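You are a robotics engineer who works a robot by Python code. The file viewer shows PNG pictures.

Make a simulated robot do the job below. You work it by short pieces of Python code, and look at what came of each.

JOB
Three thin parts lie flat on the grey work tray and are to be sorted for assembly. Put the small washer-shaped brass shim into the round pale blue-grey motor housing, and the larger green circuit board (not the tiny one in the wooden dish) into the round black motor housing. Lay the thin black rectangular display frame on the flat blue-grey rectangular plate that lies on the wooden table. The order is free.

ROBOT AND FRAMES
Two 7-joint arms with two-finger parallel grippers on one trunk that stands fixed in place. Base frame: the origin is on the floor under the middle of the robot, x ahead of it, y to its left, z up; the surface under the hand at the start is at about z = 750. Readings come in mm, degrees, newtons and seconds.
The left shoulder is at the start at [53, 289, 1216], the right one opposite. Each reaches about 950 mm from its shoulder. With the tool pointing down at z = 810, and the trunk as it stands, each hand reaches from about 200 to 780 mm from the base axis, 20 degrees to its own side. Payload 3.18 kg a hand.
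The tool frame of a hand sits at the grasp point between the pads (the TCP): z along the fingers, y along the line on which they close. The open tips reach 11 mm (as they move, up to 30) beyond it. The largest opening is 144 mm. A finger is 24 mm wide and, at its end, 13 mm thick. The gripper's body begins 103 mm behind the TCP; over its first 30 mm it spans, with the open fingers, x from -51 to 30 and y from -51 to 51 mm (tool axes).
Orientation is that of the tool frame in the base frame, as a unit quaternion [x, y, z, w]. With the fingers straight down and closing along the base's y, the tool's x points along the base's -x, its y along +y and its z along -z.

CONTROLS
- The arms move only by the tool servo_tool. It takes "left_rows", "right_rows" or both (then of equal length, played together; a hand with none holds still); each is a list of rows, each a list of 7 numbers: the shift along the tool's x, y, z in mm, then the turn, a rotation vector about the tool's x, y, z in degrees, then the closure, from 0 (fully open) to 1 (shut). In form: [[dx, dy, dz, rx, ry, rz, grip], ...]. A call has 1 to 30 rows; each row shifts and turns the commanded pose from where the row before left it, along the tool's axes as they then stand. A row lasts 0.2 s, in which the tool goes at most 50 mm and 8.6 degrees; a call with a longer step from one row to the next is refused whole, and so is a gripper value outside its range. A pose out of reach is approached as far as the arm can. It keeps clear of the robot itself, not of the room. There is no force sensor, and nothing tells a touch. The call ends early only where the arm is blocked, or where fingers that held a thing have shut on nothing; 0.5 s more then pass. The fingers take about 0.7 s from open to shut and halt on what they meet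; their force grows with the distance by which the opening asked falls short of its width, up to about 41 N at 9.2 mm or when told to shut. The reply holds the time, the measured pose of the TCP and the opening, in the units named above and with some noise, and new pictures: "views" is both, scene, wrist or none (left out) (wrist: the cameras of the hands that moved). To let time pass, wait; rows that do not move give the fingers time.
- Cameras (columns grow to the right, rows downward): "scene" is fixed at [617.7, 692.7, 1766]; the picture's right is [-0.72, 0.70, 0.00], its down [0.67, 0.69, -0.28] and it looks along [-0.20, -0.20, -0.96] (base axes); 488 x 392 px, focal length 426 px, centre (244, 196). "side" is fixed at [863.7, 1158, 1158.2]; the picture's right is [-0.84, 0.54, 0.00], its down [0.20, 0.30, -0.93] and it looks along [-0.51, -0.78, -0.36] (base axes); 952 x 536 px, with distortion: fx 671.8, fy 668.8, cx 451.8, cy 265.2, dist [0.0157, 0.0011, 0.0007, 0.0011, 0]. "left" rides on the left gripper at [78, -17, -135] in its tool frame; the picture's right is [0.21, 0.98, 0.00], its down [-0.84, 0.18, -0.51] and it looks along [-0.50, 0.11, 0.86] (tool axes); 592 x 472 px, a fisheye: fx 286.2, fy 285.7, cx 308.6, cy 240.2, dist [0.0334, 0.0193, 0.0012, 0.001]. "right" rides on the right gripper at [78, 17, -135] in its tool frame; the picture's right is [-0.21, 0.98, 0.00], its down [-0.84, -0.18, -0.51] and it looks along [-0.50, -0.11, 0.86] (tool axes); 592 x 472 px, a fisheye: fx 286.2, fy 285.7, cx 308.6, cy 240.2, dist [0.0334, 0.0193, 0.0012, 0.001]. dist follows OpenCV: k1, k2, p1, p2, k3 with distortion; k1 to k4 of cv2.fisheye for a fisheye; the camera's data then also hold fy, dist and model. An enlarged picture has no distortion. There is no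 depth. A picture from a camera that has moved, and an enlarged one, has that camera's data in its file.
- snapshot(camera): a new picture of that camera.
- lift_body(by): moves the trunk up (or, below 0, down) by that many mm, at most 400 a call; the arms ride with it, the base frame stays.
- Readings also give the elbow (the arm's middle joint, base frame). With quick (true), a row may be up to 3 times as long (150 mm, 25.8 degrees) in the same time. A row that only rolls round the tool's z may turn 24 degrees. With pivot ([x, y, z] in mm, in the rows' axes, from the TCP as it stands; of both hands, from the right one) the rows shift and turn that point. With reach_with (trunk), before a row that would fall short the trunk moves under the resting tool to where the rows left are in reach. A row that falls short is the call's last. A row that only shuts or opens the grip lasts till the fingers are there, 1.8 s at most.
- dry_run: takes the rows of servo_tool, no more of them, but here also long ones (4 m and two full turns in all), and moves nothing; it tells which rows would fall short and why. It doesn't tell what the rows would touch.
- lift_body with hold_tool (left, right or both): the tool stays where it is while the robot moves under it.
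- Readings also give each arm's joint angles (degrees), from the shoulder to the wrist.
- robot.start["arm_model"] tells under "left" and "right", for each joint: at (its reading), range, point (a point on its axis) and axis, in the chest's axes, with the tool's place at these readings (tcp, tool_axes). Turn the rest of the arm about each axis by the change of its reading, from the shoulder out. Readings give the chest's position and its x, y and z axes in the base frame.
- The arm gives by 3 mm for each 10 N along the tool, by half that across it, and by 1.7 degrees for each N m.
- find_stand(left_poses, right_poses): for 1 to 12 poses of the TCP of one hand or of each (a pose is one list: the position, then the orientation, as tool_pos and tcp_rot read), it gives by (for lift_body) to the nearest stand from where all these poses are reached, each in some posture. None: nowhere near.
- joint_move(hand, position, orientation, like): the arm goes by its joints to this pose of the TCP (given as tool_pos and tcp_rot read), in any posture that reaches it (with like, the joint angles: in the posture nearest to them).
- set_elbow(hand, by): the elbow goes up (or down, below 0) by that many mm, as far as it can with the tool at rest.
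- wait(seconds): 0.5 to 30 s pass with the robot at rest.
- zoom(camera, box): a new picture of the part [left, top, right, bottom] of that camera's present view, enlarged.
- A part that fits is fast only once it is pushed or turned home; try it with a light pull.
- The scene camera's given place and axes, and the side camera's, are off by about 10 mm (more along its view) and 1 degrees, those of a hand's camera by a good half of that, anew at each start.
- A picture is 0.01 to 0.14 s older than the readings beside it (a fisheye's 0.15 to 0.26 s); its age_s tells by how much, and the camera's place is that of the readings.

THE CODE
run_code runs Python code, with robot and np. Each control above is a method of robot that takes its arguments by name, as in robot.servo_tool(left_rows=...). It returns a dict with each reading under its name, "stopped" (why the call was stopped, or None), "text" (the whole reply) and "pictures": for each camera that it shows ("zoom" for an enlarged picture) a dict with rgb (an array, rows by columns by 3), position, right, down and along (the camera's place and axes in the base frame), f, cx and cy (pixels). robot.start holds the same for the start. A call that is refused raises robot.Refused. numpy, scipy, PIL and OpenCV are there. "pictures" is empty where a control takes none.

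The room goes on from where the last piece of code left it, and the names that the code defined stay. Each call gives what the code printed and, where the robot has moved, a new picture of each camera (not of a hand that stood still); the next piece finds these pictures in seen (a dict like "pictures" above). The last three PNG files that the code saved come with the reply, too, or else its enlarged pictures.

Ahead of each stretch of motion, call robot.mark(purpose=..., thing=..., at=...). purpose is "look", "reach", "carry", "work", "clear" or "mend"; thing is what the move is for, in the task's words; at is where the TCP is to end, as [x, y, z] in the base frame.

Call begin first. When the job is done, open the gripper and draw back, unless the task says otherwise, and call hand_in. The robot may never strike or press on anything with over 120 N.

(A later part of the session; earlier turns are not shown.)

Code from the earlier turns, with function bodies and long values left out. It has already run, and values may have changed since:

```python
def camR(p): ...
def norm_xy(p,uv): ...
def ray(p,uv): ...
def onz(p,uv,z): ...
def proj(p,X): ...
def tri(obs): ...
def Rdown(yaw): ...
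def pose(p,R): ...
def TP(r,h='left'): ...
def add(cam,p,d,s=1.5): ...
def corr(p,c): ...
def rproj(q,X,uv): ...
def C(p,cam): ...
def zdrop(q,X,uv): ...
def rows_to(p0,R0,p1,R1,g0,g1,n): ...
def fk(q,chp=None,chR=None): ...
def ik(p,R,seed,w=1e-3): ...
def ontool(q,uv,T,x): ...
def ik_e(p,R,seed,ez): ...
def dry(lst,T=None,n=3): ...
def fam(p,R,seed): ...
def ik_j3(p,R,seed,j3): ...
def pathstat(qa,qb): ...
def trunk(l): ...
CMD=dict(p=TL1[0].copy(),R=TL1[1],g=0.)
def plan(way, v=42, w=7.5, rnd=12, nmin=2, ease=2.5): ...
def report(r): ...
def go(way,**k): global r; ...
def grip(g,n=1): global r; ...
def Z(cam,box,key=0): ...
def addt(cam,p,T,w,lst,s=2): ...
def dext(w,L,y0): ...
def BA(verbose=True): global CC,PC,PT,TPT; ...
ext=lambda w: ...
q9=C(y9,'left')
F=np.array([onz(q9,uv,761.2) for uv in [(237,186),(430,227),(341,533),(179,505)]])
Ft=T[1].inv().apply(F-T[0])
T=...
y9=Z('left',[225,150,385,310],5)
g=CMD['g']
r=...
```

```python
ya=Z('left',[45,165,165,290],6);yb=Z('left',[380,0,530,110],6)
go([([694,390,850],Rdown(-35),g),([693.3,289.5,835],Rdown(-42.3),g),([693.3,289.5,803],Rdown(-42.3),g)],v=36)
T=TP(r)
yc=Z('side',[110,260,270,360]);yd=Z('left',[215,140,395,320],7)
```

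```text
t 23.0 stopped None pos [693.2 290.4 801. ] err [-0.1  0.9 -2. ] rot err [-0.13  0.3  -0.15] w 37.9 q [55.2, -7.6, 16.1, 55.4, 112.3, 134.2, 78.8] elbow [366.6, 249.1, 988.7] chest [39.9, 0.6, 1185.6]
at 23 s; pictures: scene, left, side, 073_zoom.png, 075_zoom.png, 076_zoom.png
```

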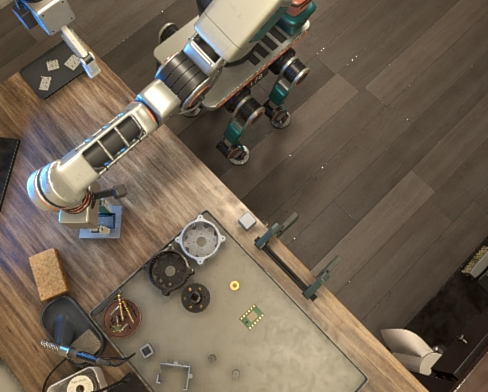

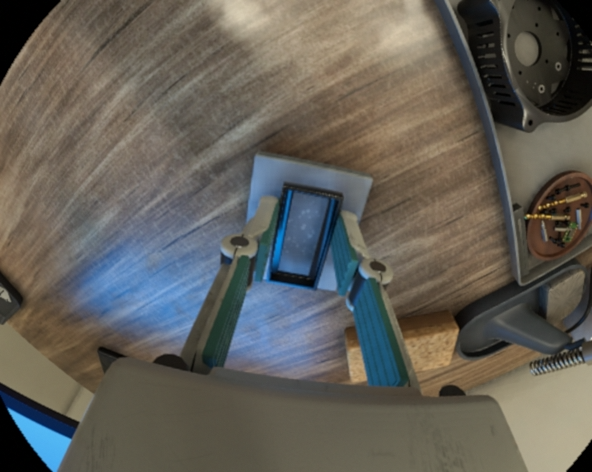

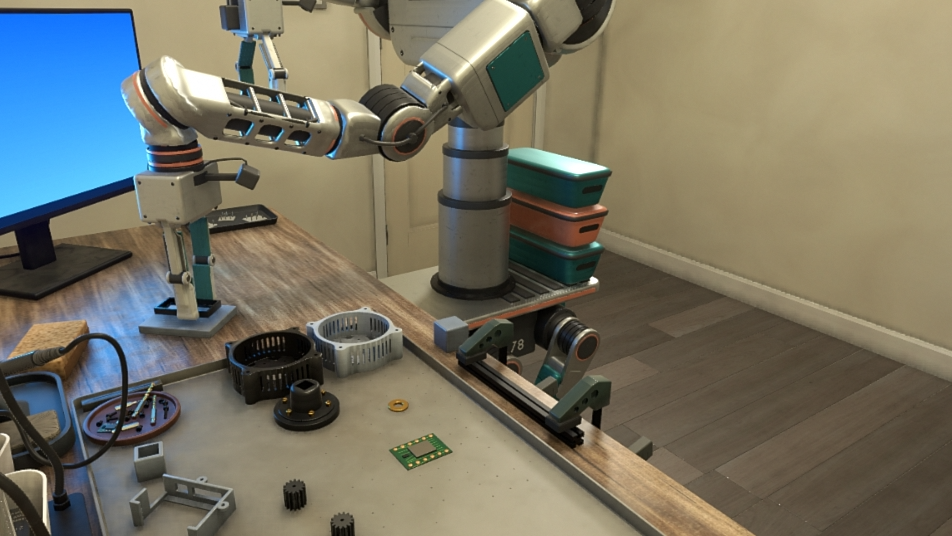

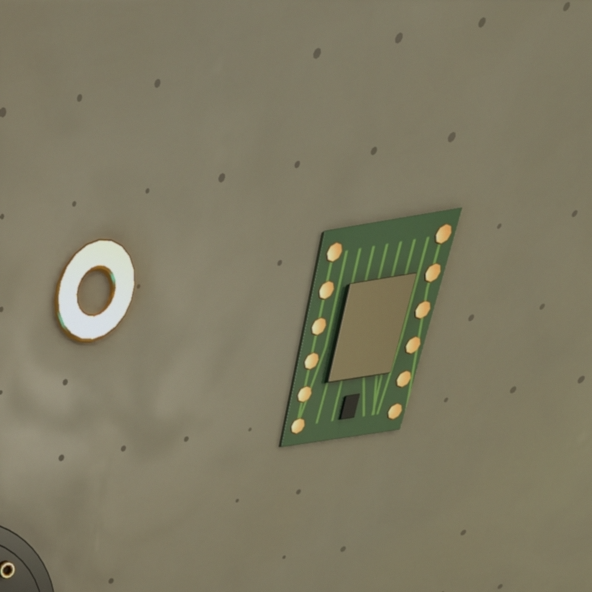

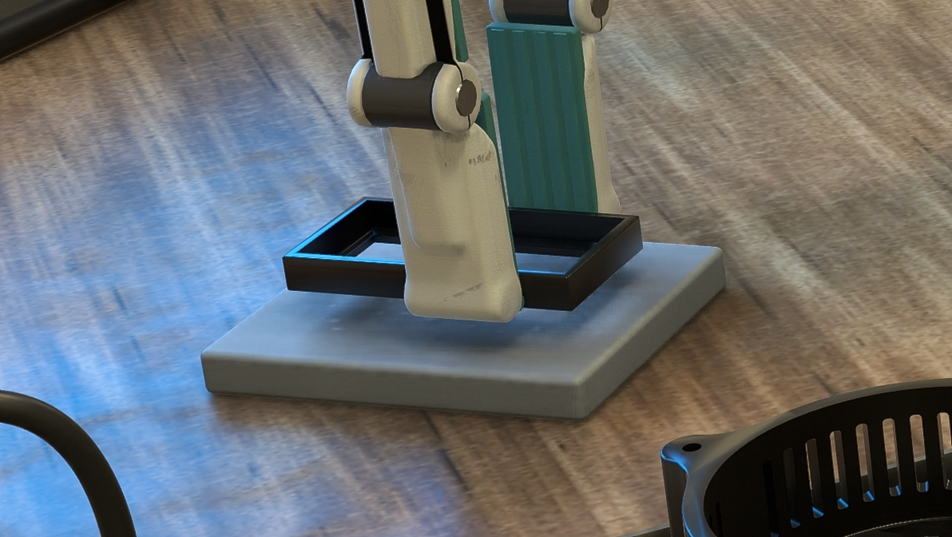

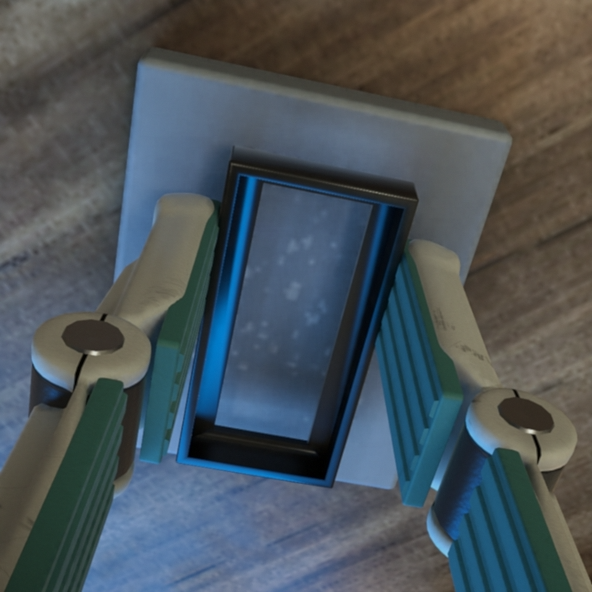

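```python
qc_=C(yc,'side');qd=C(yd,'left')
for n,a,b in [('f near',(566,277),(418,198)),('f far',(639,216),(228,162)),('f3',(283,257),(333,488)),('f4',(365,197),(177,462)),('p2',(722,248),(137,62)),('p3',(580,383),(512,139))]: print(n,tri([(qc_,a),(qd,b)]))
```

```text
f near (array([688.77, 323.26, 779.18]), [np.float64(0.414436374172106), np.float64(0.41443637417210843)])
f far (array([663.46, 295.12, 779.08]), [np.float64(0.029442355553415542), np.float64(0.029442355553627203)])
f3 (array([744.48, 272.73, 779.17]), [np.float64(0.0001839334482386265), np.float64(0.0001839334484138592)])
f4 (array([719.11, 245.  , 779.23]), [np.float64(0.03136563636566445), np.float64(0.03136563636551543)])
p2 (array([641.34, 285.94, 761.18]), [np.float64(0.10263251684453834), np.float64(0.1026325168446933)])
p3 (array([693.93, 344.91, 760.89]), [np.float64(0.08059622192207777), np.float64(0.08059622192196665)])
at 23 s; pictures: none, as the robot has not moved
```

```python
go([([693.5,288.3,793.6],Rdown(-42.3),g)],v=5,ease=1.5)
robot.mark(purpose='clear',thing='thin black rectangular display frame',at=[693,289,840])
grip(1-52/144,1)
yc=Z('side',[110,260,270,360])
```

```text
t 23.8 stopped None pos [694.9 289.5 792.2] err [ 1.4  1.2 -1.4] rot err [ 0.04  0.11 -0.05] w 37.9 q [55.0, -8.0, 16.8, 54.5, 113.1, 131.8, 80.3] elbow [364.7, 247.6, 990.0] chest [39.7, 0.5, 1185.7]
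t 24.4 stopped None pos [695.  289.4 791.9] err [ 1.5  1.1 -1.7] rot err [ 0.04  0.11 -0.05] w 51.8 q [55.0, -8.0, 16.8, 54.6, 113.1, 131.7, 80.3] elbow [364.1, 247.9, 989.4] chest [39.8, 0.6, 1185.6]
at 24 s; pictures: scene, left, side, 080_zoom.png
```

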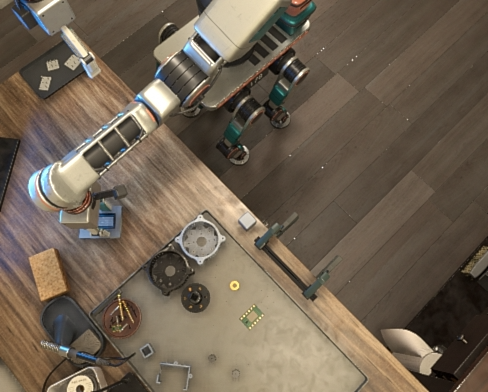

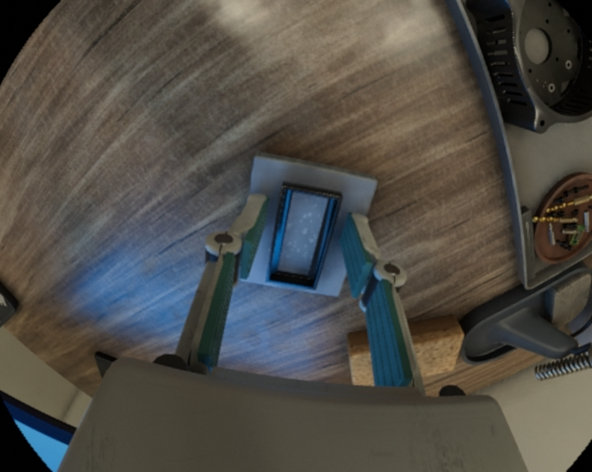

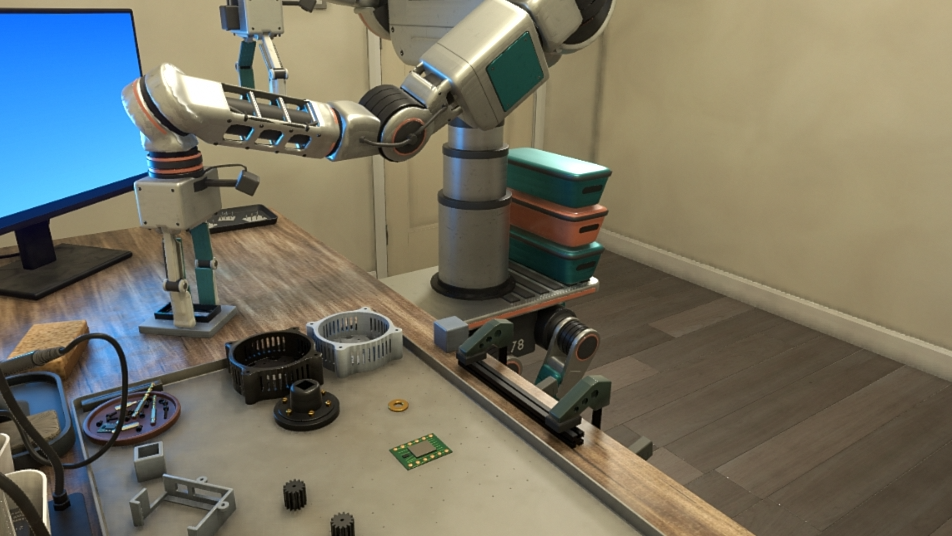

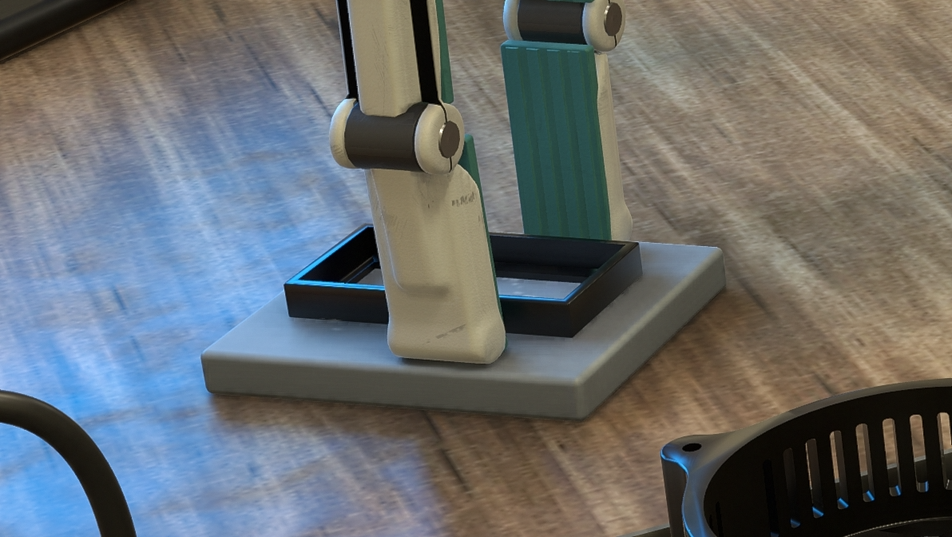

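```python
HA=np.mean([PT['A%d'%i] for i in range(1,5)],0);HB=np.mean([PT['B%d'%i] for i in range(1,5)],0)
u=np.array([np.cos(np.radians(32)),np.sin(np.radians(32)),0]);gs=PT['shim']-4*u;ps=HA+16*u;print(HA,HB,gs,ps)
xy=lambda p,z:[float(p[0]),float(p[1]),float(z)]
t=dry([([693.5,288.3,840],-42.3),([640,450,850],-5),(xy(gs,845),32),(xy(gs,781),32),(xy(gs,838),32),(xy(ps,838),32),(xy(ps,785),32)],T=(CMD['p'],CMD['R']),n=4);print(t)
if 'every row' in t:
    robot.mark(purpose='reach',thing='small washer-shaped brass shim',at=xy(gs,781))
    g0=CMD['g'];g1=1-33/144
    go([([693.5,288.3,840],Rdown(-42.3),g0),([640,450,852],Rdown(-5),(g0+g1)/2),(xy(gs,848),Rdown(32),g1),(xy(gs,797),Rdown(32),g1)],v=44,w=8.2,rnd=12)
    T=TP(r);ye=Z('side',[350,355,470,425]);yf=Z('left',[250,160,370,280],8)
```

```text
[557.06 487.43 789.28] [659.11 488.37 789.24] [567.36 617.84 755.08] [570.63 495.91 789.28]
every row is in reach
t 27.9 stopped None pos [567.6 618.8 794.1] err [ 0.24  0.96 -2.9 ] rot err [ 0.14 -0.08  0.16] w 34.3 q [54.4, 8.7, 51.0, 66.0, 95.3, 133.8, 110.1] elbow [353.7, 366.4, 982.7] chest [40.0, 0.6, 1185.3]
at 28 s; pictures: scene, left, side, 084_zoom.png, 085_zoom.png
```

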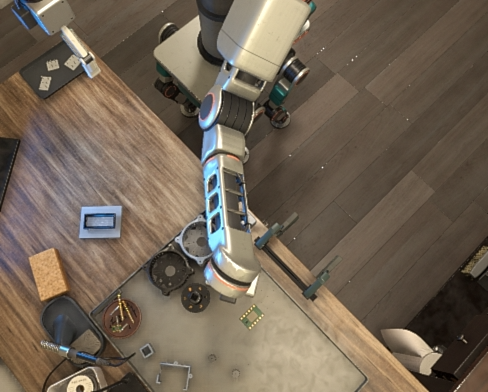

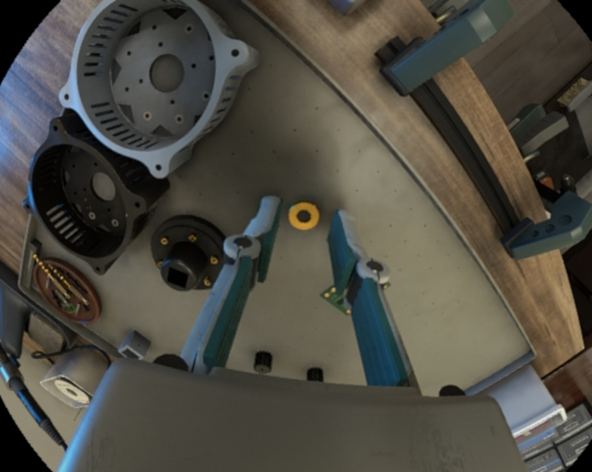

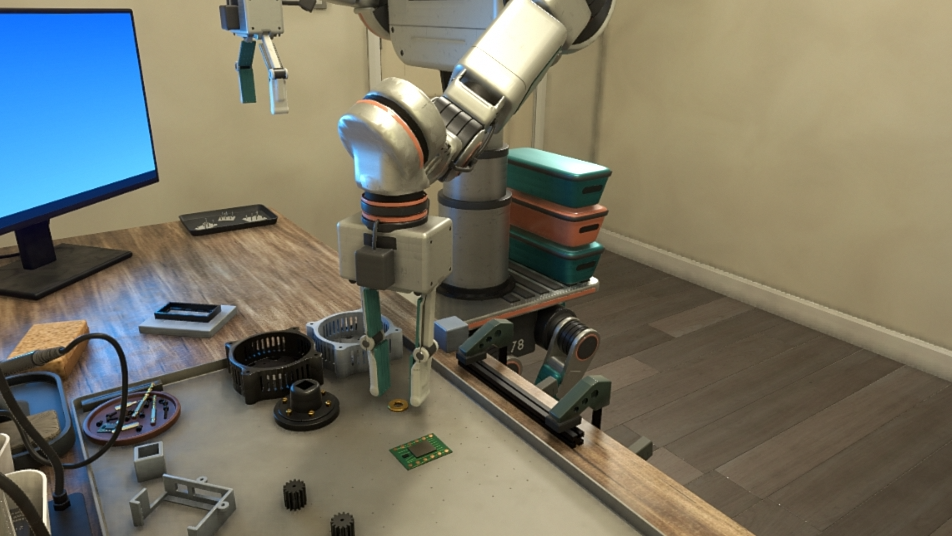

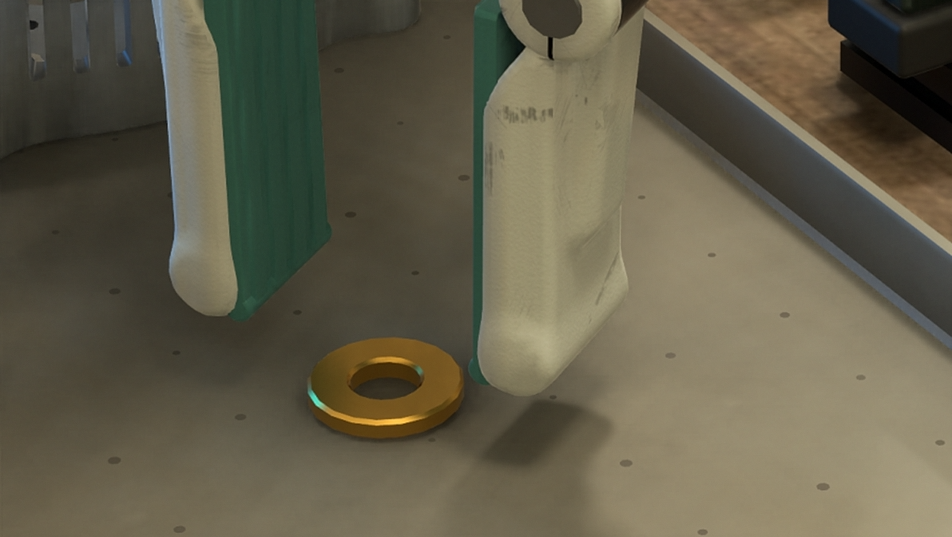

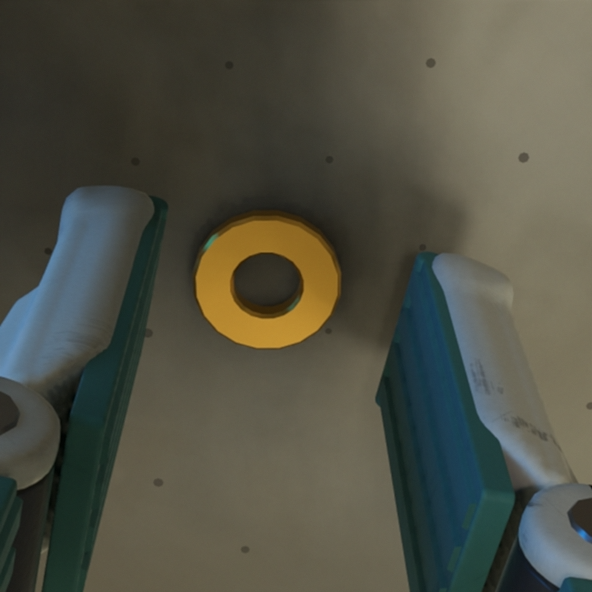

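```python
qe_=C(ye,'side');qf_=C(yf,'left')
tool=lambda X,T: T[1].inv().apply(np.array(X)-T[0])
X,e=tri([(qe_,(385,378)),(qf_,(267.5,286))]);print('shim',X,e,tool(X,T))
for a in [(431,439),(552,397),(297,312),(415,273),(240,417),(350,214),(669,355),(625,463),(176,353),(114,460),(179,529)]:
    X=onz(qe_,a,752.2);print(a,X,proj(qf_,X)[0])
for a,b in [((431,439),(328,330)),((415,273),(329,159)),((350,214),(229,65)),((669,355),(523,157)),((114,460),(158,482)),((179,529),(245,549)),((176,353),(148,333))]: print(tri([(qe_,a),(qf_,b)]))
X,e=tri([(qe_,(330,236)),(qf_,(167,201))]);print('tip',X,e,tool(X,T))
for n,uv,x in [('tip',(240,321),-12),('tip',(330,238),12),('tip',(478,385),-12)]: print(n,ontool(qe_,uv,T,x))
```

```text
shim [570.63 620.12 755.16] [np.float64(0.2135766754567741), np.float64(0.2135766754566678)] [-3.17 -0.54 38.94]
(431, 439) [570.78 632.76 752.2 ] [325.46 330.44]
(552, 397) [551.34 632.93 752.2 ] [419.63 247.55]
(297, 312) [570.69 593.85 752.2 ] [132.7  161.48]
(415, 273) [551.19 593.94 752.2 ] [226.53  65.26]
(240, 417) [590.32 613.46 752.2 ] [145.63 333.7 ]
(350, 214) [551.09 574.23 752.2 ] [117.52 -37.89]
(669, 355) [531.83 632.8  752.2 ] [519.64 156.84]
(625, 463) [551.41 652.43 752.2 ] [506.45 329.43]
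(176, 353) [590.27 593.99 752.2 ] [ 46.4  252.28]
(114, 460) [609.77 613.4  752.2 ] [ 64.12 411.43]
(179, 529) [609.85 632.94 752.2 ] [156.68 483.02]
(array([570.62, 632.89, 752.2 ]), [np.float64(0.19584089836448298), np.float64(0.19584089836449647)])
(array([553.44, 608.68, 760.3 ]), [np.float64(5.181513593773874), np.float64(5.181513593773969)])
(array([553.53, 589.97, 760.34]), [np.float64(5.3199132972664716), np.float64(5.319913297266525)])
(array([531.69, 633.01, 752.29]), [np.float64(0.2263375047237619), np.float64(0.22633750472395486)])
(array([610.72, 627.76, 759.13]), [np.float64(5.441989928279747), np.float64(5.441989928279654)])
(array([610.62, 646.58, 759.19]), [np.float64(5.398702934352523), np.float64(5.398702934352638)])
(array([591.64, 608.93, 759.37]), [np.float64(5.46661966986079), np.float64(5.466619669860734)])
tip [567.04 598.23 765.78] [np.float64(0.19839318496264227), np.float64(0.19839318496278924)] [ 11.5  -17.16  28.27]
tip [-12.   -18.66  29.4 ]
tip [ 12.   -17.68  28.97]
tip [-12.    18.65  29.82]
at 28 s; pictures: none, as the robot has not moved
```

```python
go([(xy(gs+[0,-.4,0],784.4),Rdown(32),g1)],v=6,ease=1.5)
T=TP(r);ye=Z('side',[350,355,470,425]);yf=Z('left',[250,160,370,280],9)
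```

```text
t 28.9 stopped None pos [566.1 619.5 782.5] err [-1.26  2.06 -1.9 ] rot err [0.22 0.06 0.16] w 34.3 q [53.8, 8.6, 51.5, 65.0, 97.4, 131.2, 112.2] elbow [349.3, 366.5, 979.6] chest [40.0, 0.6, 1185.3]
at 29 s; pictures: scene, left, side, 088_zoom.png, 089_zoom.png
```

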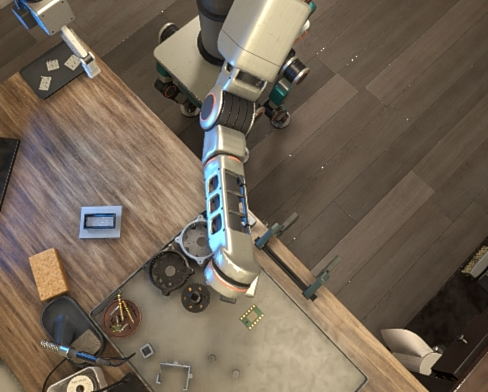

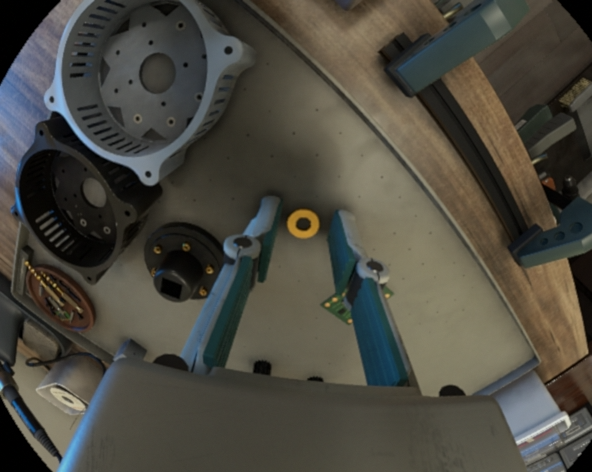

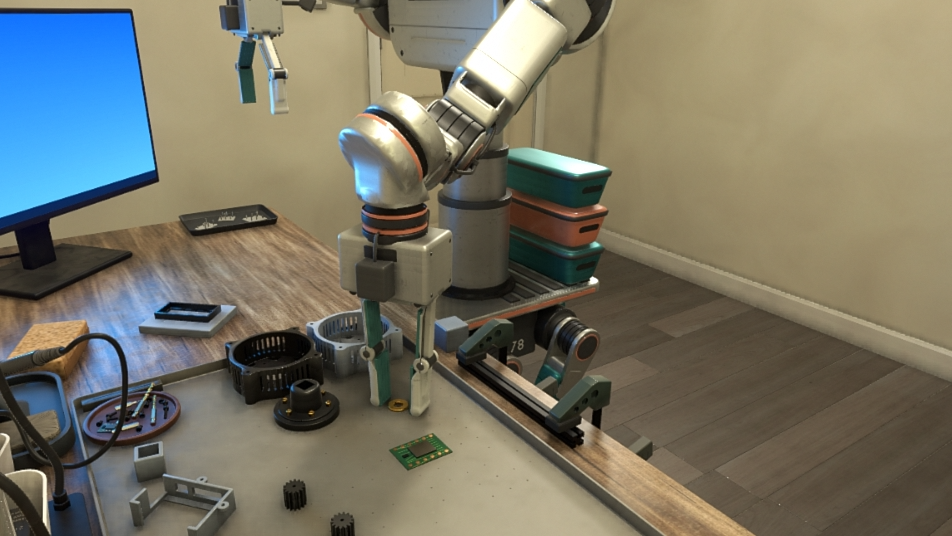

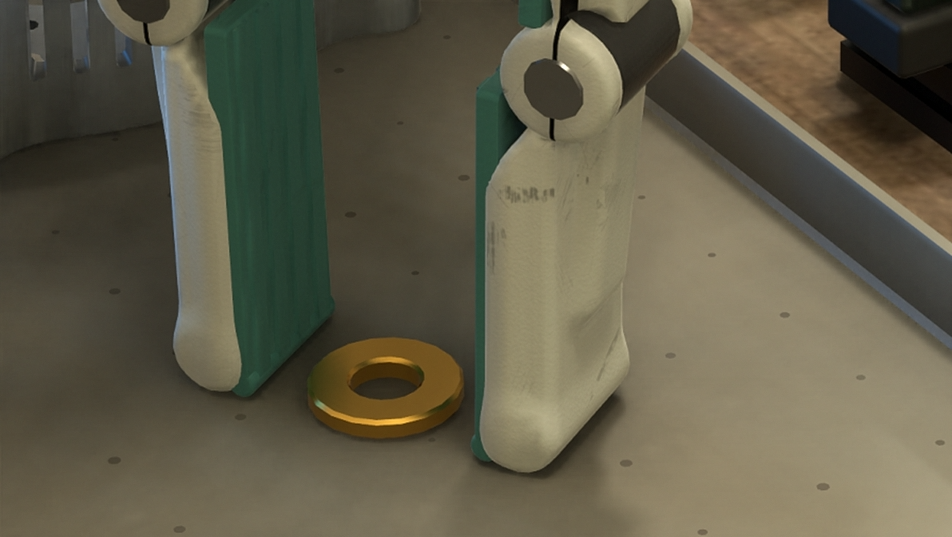

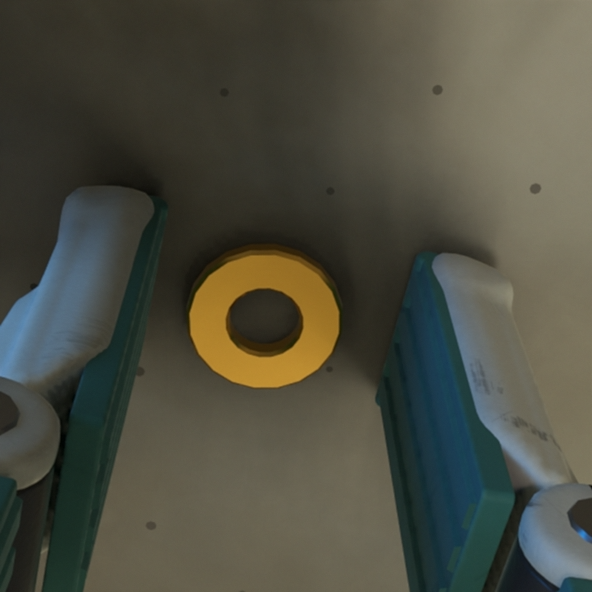

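```python
g2=1-15.5/144
r=robot.servo_tool(left_rows=[[0,-.4,.8,0,0,0,1-26/144],[0,0,.5,0,0,0,1-20/144],[0,0,0,0,0,0,g2]])
CMD['p']=CMD['p']+CMD['R'].apply([0,-.4,1.3]);CMD['g']=g2;report(r)
Tg=TP(r);ye=Z('side',[350,355,470,425]);yf=Z('left',[250,160,370,280],10)
```

```text
t 29.9 stopped None pos [566.7 617.7 782.2] err [-0.87  0.6  -0.9 ] rot err [ 0.14 -0.08  0.16] w 22.0 q [53.7, 8.6, 51.6, 65.0, 97.6, 130.9, 112.3] elbow [349.3, 366.5, 979.6] chest [39.7, 0.3, 1185.3]
at 30 s; pictures: scene, left, side, 092_zoom.png, 093_zoom.png
```

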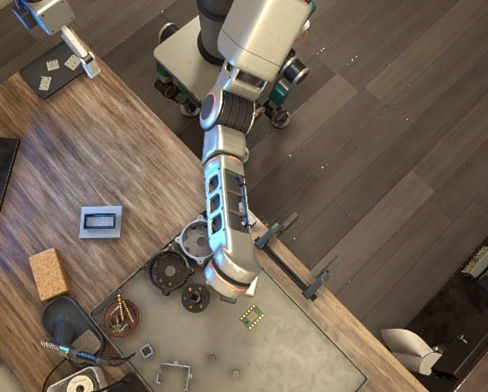

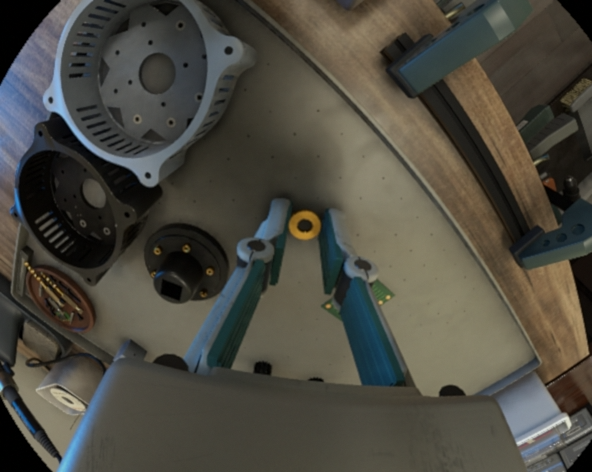

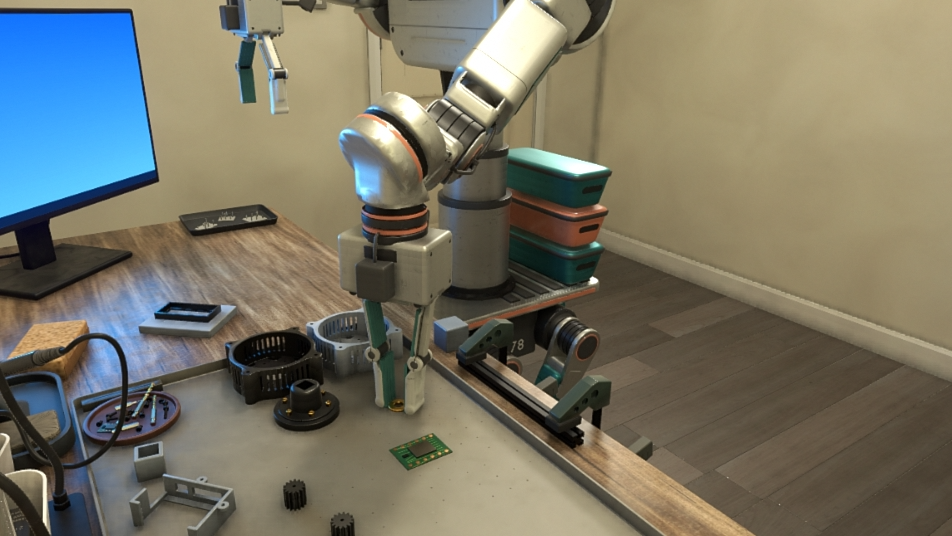

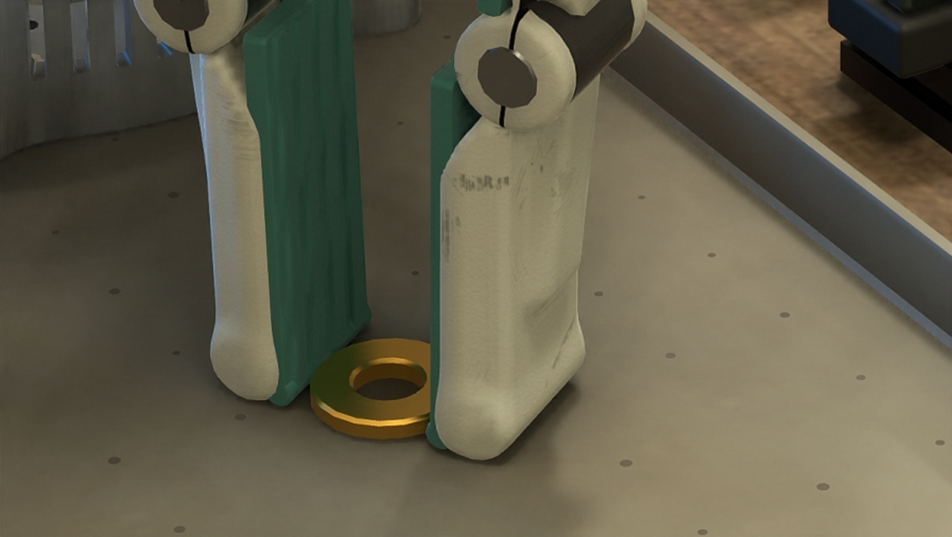

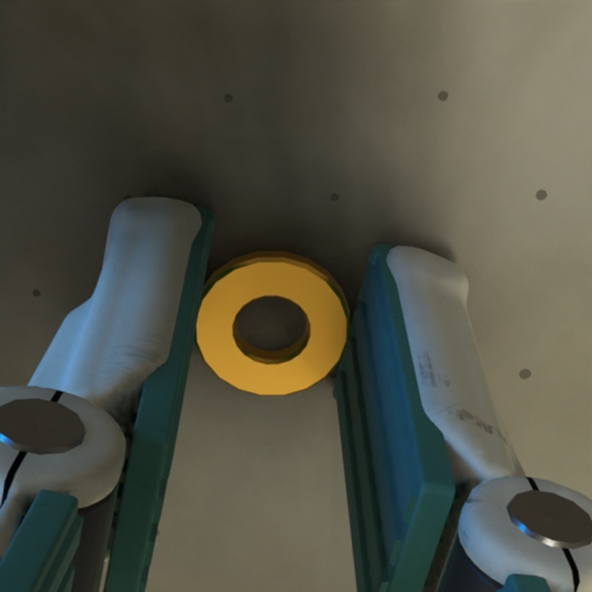

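```python
ps=HA+15.5*u
robot.mark(purpose='carry',thing='small washer-shaped brass shim',at=xy(ps,786))
pc_=ps+[.3,-1,0]
go([(xy(CMD['p'],840),Rdown(32),g2),(xy(pc_,840),Rdown(32),g2),(xy(pc_,830),Rdown(32),g2)],v=28,rnd=9)
T=TP(r);ye=Z('side',[285,285,425,385]);yf=Z('left',[215,105,395,285],11)
```

```text
t 33.1 stopped None pos [571.3 498.3 827.6] err [ 0.79  3.65 -2.4 ] rot err [ 0.14 -0.08  0.16] w 22.0 q [37.0, 31.1, -2.6, 83.9, 136.9, 163.3, 137.4] elbow [261.5, 474.0, 944.2] chest [39.8, 0.6, 1185.8]
at 33 s; pictures: scene, left, side, 096_zoom.png, 097_zoom.png
```

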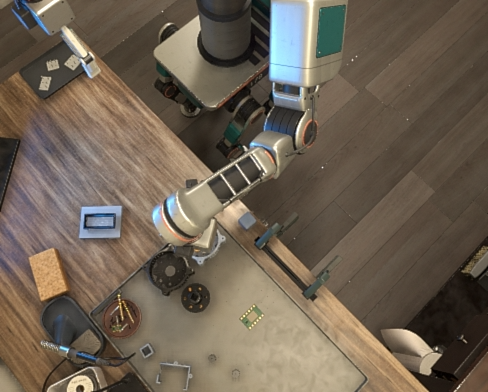

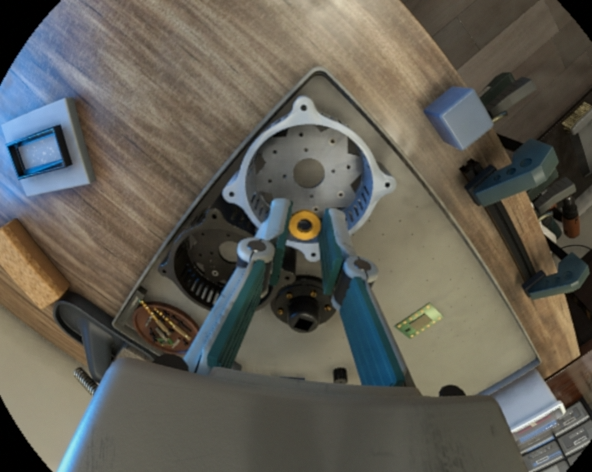

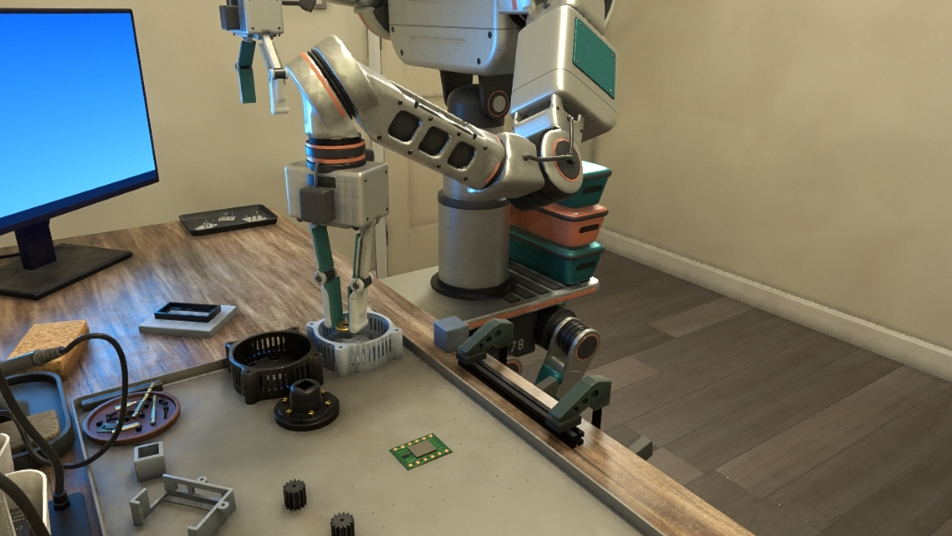

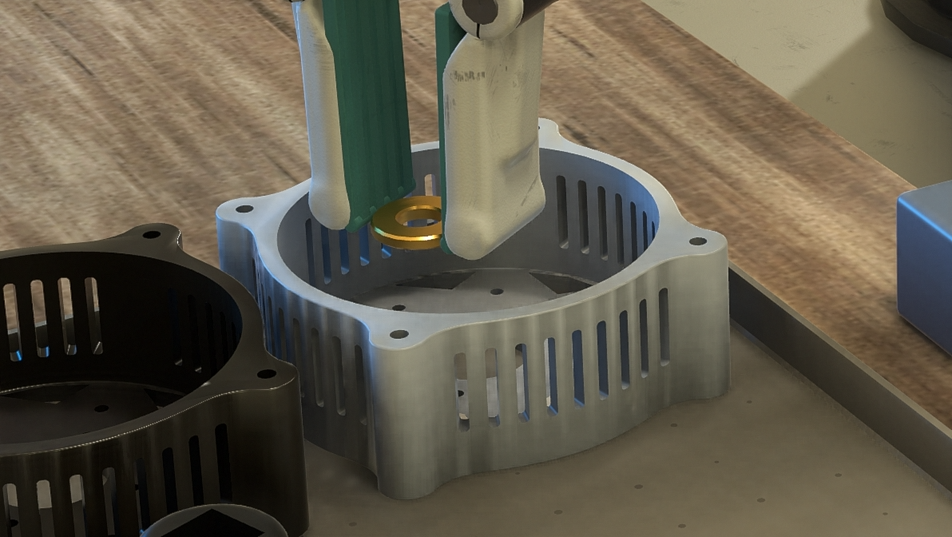

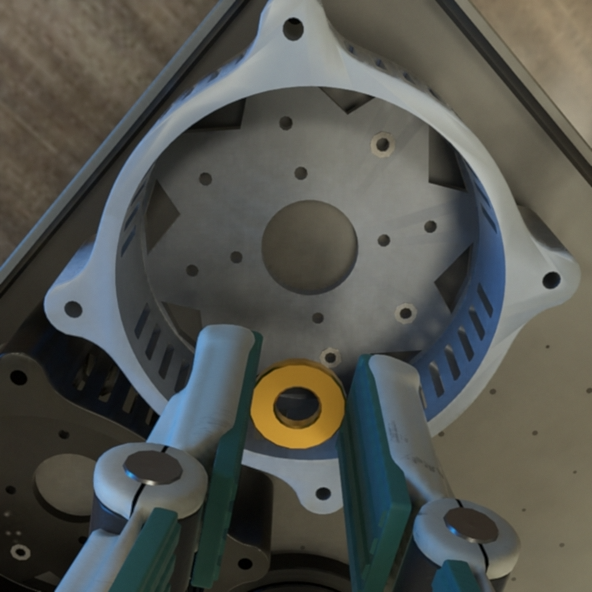

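```python
qe_=C(ye,'side');qf_=C(yf,'left')
L=np.array([onz(qf_,uv,789.3) for uv in [(293,29),(551,279.5),(323,493),(72.5,309)]]);print(L,L.mean(0),'tool',tool(L.mean(0),T))
X,e=tri([(qe_,(415,217)),(qf_,(297.5,406))]);print('shim',X,e,tool(X,T))
for a,b in [((497,291.5),(285.5,123)),((399,307),(205,179))]: print('floor',tri([(qe_,a),(qf_,b)]))
for uv in [(330,357),(405,313),(383,144)]: print('boss',onz(qf_,uv,756.3)-HA)
way=[(xy(pc_+[-1,-2.6,0],820),Rdown(32),g2),(xy(pc_+[-1,-2.6,0],788),Rdown(32),g2)]
print(robot.dry_run(left_rows=plan(way,v=12,rnd=3)[0])['text'])
```

```text
[[521.53 447.43 789.3 ]
 [517.69 522.16 789.3 ]
 [592.45 525.89 789.3 ]
 [596.43 451.07 789.3 ]] [557.02 486.63 789.3 ] tool [18.39 -2.33 38.25]
shim [575.02 499.61 800.94] [np.float64(0.4967308312218578), np.float64(0.49673083122170214)] [-3.78 -0.91 26.67]
floor (array([539.14, 461.6 , 756.11]), [np.float64(0.23143116946952605), np.float64(0.2314311694694721)])
floor (array([562.24, 456.41, 756.27]), [np.float64(0.2067385041144384), np.float64(0.20673850411438843)])
boss [ 17.63  24.37 -32.98]
boss [ -5.25  29.61 -32.98]
boss [-30.58  -5.97 -32.98]
every row is in reach
at 33 s; pictures: scene, side
```

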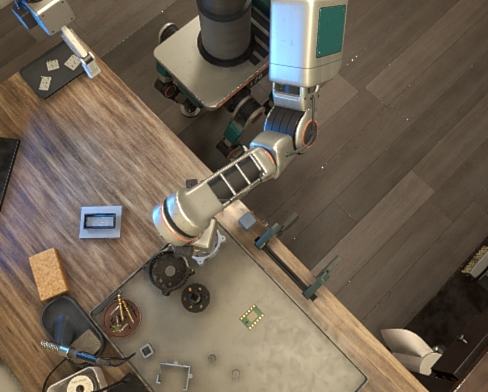

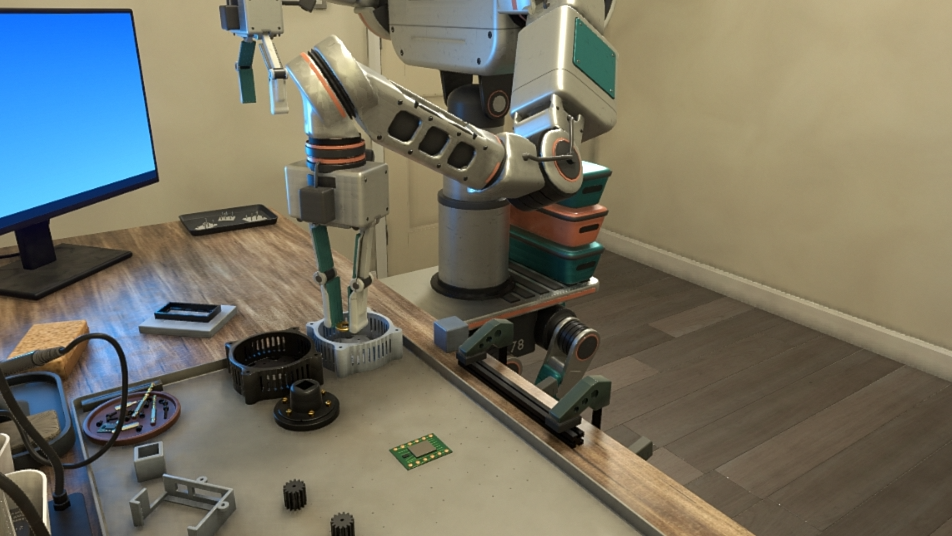

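```python
go([(xy(pc_+[-1.1,-2.6,0],822),Rdown(32),g2),(xy(pc_+[-1.1,-2.6,0],787.8),Rdown(32),g2)],v=11,rnd=3,ease=2)
T=TP(r);ye=Z('side',[285,285,425,385]);yf=Z('left',[205,105,405,305],12)
```

```text
t 34.7 stopped None pos [568.7 493.6 785.1] err [-0.71  1.55 -2.7 ] rot err [ 0.11  0.03 -0.06] w 22.0 q [33.7, 24.4, 4.0, 82.3, 134.2, 155.2, 138.2] elbow [254.5, 441.3, 916.2] chest [39.8, 0.5, 1185.9]
at 35 s; pictures: scene, left, side, 102_zoom.png, 103_zoom.png
```

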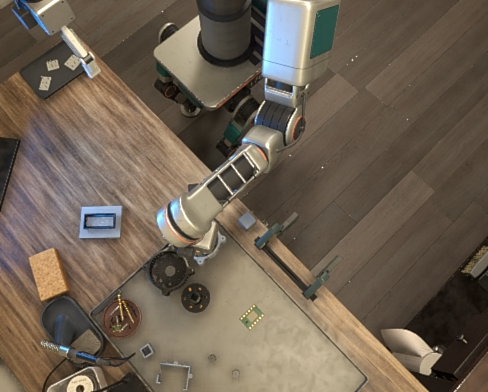

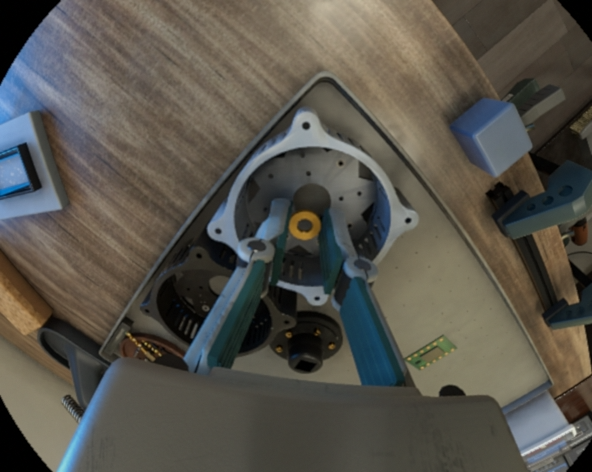

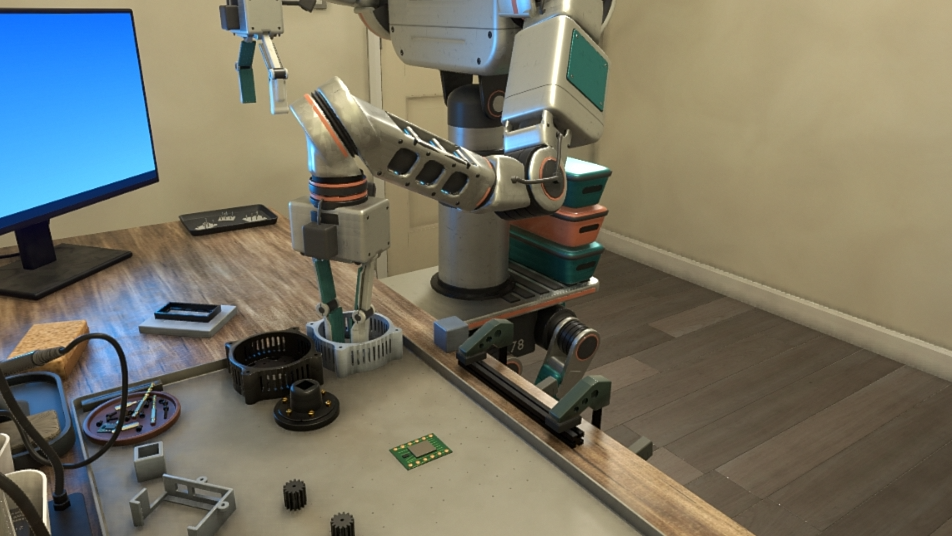

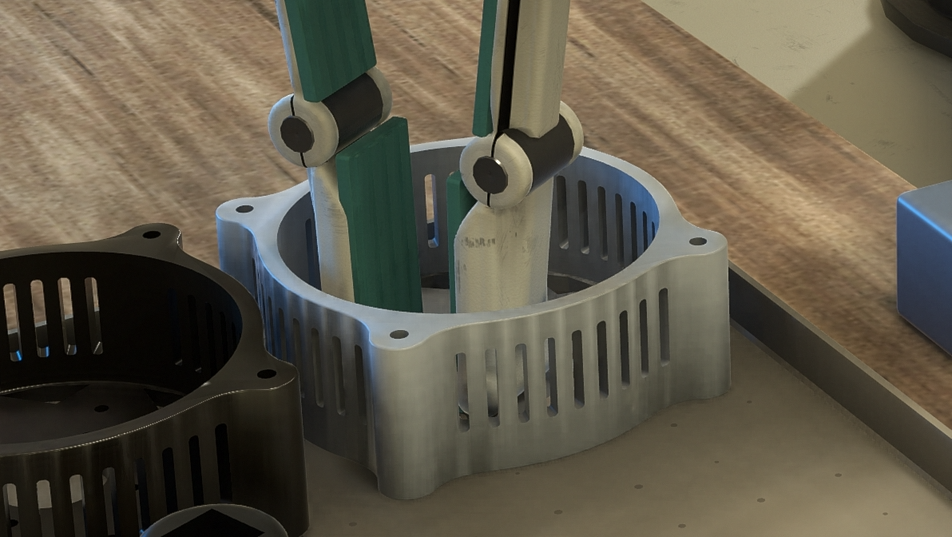

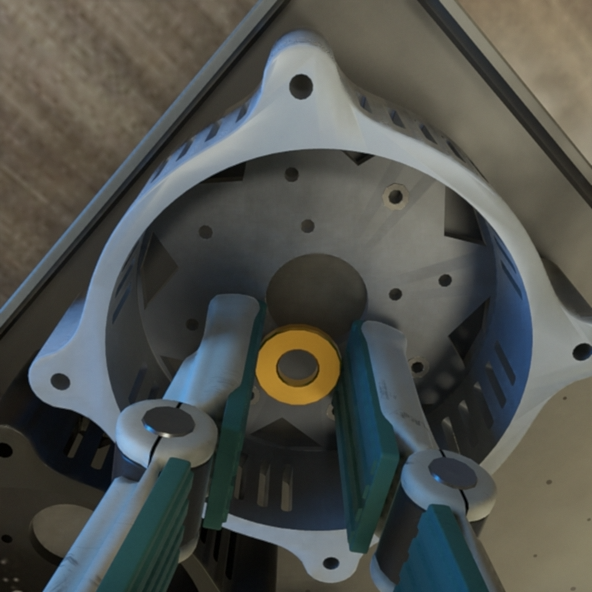

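```python
BC=np.mean([PT['b%d'%i] for i in range(1,5)],0);print(BC)
robot.mark(purpose='clear',thing='small washer-shaped brass shim',at=xy(CMD['p'],835))
g3=1-28/144;grip(g3)
g4=1-46/144;bc=BC+[0,-1.2,0]
way=[(xy(CMD['p'],837),Rdown(32),g3),([580,590,840],Rdown(15),(g3+g4)/2),(xy(bc,825),Rdown(0),g4),(xy(bc,795),Rdown(0),g4)]
rows,_=plan(way,v=30,rnd=6,ease=3);print(np.array(rows))
t=robot.dry_run(left_rows=rows)['text'];print(t)
t2=dry([(xy(CMD['p'],837),32),([580,590,840],15),(xy(bc,825),0),(xy(bc,781),0),(xy(bc,840),0),(xy(HB,840),0),(xy(HB,787),0)],T=(CMD['p'],CMD['R']),n=4);print(t2)
yf=Z('left',[205,105,405,305],12)
```

```text
[590.99 700.22 753.24]
t 35.4 stopped None pos [568.6 493.6 785.5] err [-0.81  1.55 -2.3 ] rot err [-0.03  0.11 -0.06] w 28.1 q [33.8, 24.5, 4.0, 82.2, 134.2, 155.3, 138.1] elbow [257.1, 441.6, 918.1] chest [39.6, 0.4, 1185.9]
[[  0.     0.    -4.81   0.     0.     0.     0.81]
 [  0.     0.   -14.42   0.     0.     0.     0.81]
 [ -0.31   0.4  -23.54   0.     0.     0.     0.81]
 [-13.83  17.59  -7.14   0.     0.     3.95   0.79]
 [-16.21  23.83  -0.88   0.     0.     4.97   0.77]
 [-14.08  25.15  -0.88   0.     0.     4.97   0.75]
 [-11.74  26.22   0.93   0.     0.     4.57   0.74]
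 [ -9.44  26.97   3.9    0.     0.     3.91   0.72]
 [ -7.57  27.55   3.91   0.     0.     3.91   0.7 ]
 [ -5.67  27.97   3.94   0.     0.     3.91   0.69]
 [ -1.72  12.96  12.62   0.     0.     1.8    0.68]
 [ -0.01   0.08  14.34   0.     0.     0.     0.68]
 [  0.     0.     4.81   0.     0.     0.     0.68]]
every row is in reach
every row is in reach
at 35 s; pictures: scene, left, side, 108_zoom.png
```

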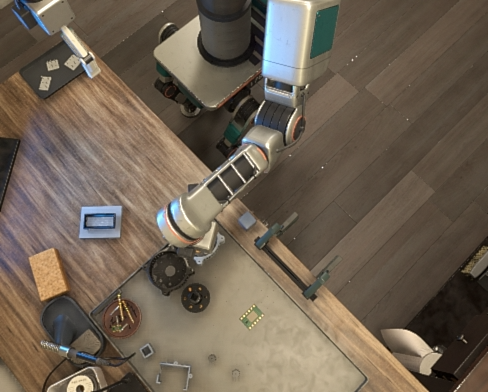

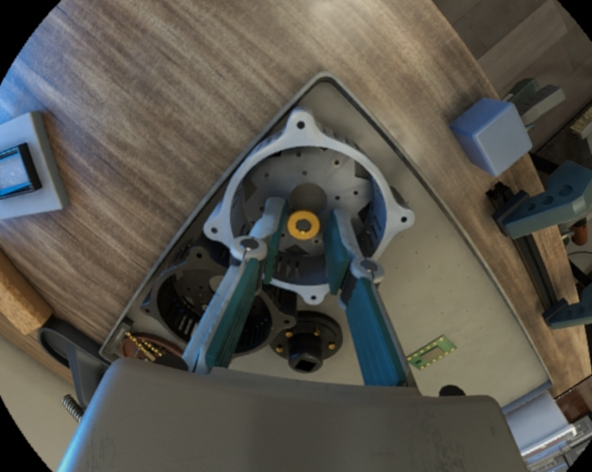

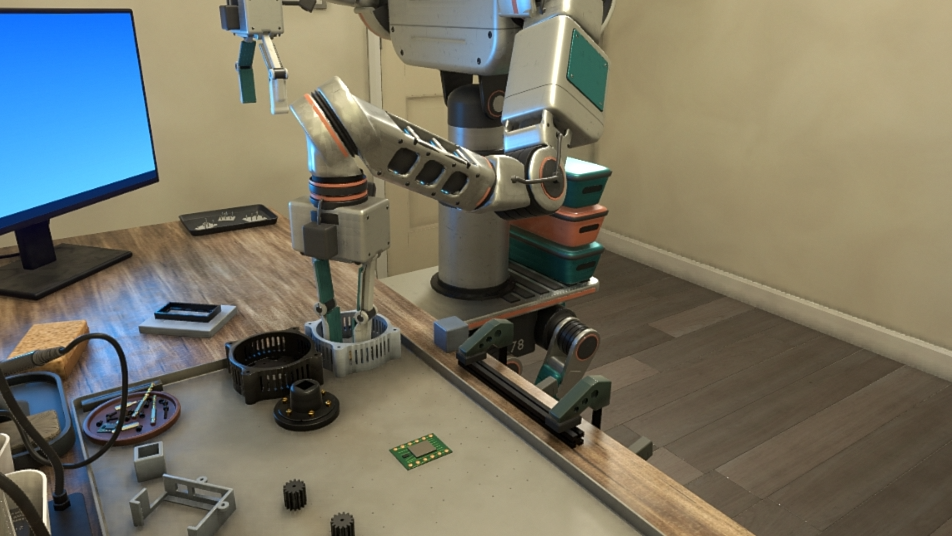

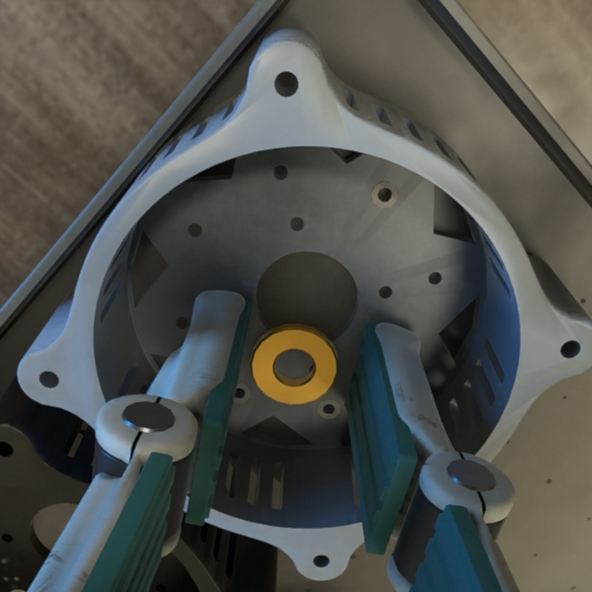

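```python
def go2(parts):
    global r
    rows=[];keep=dict(CMD)
    for way,k in parts:
        rr_,end=plan(way,**k);rows+=rr_;CMD.update(end)
    t=robot.dry_run(left_rows=rows)['text']
    if 'every row' not in t: CMD.update(keep);print(t);return
    r=robot.servo_tool(left_rows=rows);report(r)
    if r['stopped'] or np.linalg.norm(TP(r)[0]-CMD['p'])>5: print(r['text'])
robot.mark(purpose='reach',thing='larger green circuit board',at=xy(BC,781))
p0=CMD['p'].copy()
go2([([(xy(p0,830),Rdown(32),g3)],dict(v=16,ease=1)),
     ([(xy(p0,838),Rdown(32),g3),([580,590,840],Rdown(15),(g3+g4)/2),(xy(bc,825),Rdown(0),g4),(xy(bc,795),Rdown(0),g4)],dict(v=36,rnd=6))])
T=TP(r);ye=Z('side',[360,395,490,480]);yf=Z('left',[240,150,380,290],13);yg=Z('scene',[140,208,235,300])
```

```text
t 39.0 stopped None pos [590.4 699.9 793.3] err [-0.59  0.88 -1.7 ] rot err [ 0.11 -0.11  0.  ] w 46.9 q [57.7, 32.6, 19.8, 35.3, 140.4, 118.9, 102.3] elbow [321.0, 493.8, 1034.3] chest [39.9, 0.6, 1185.9]
at 39 s; pictures: scene, left, side, 112_zoom.png, 113_zoom.png, 114_zoom.png
```

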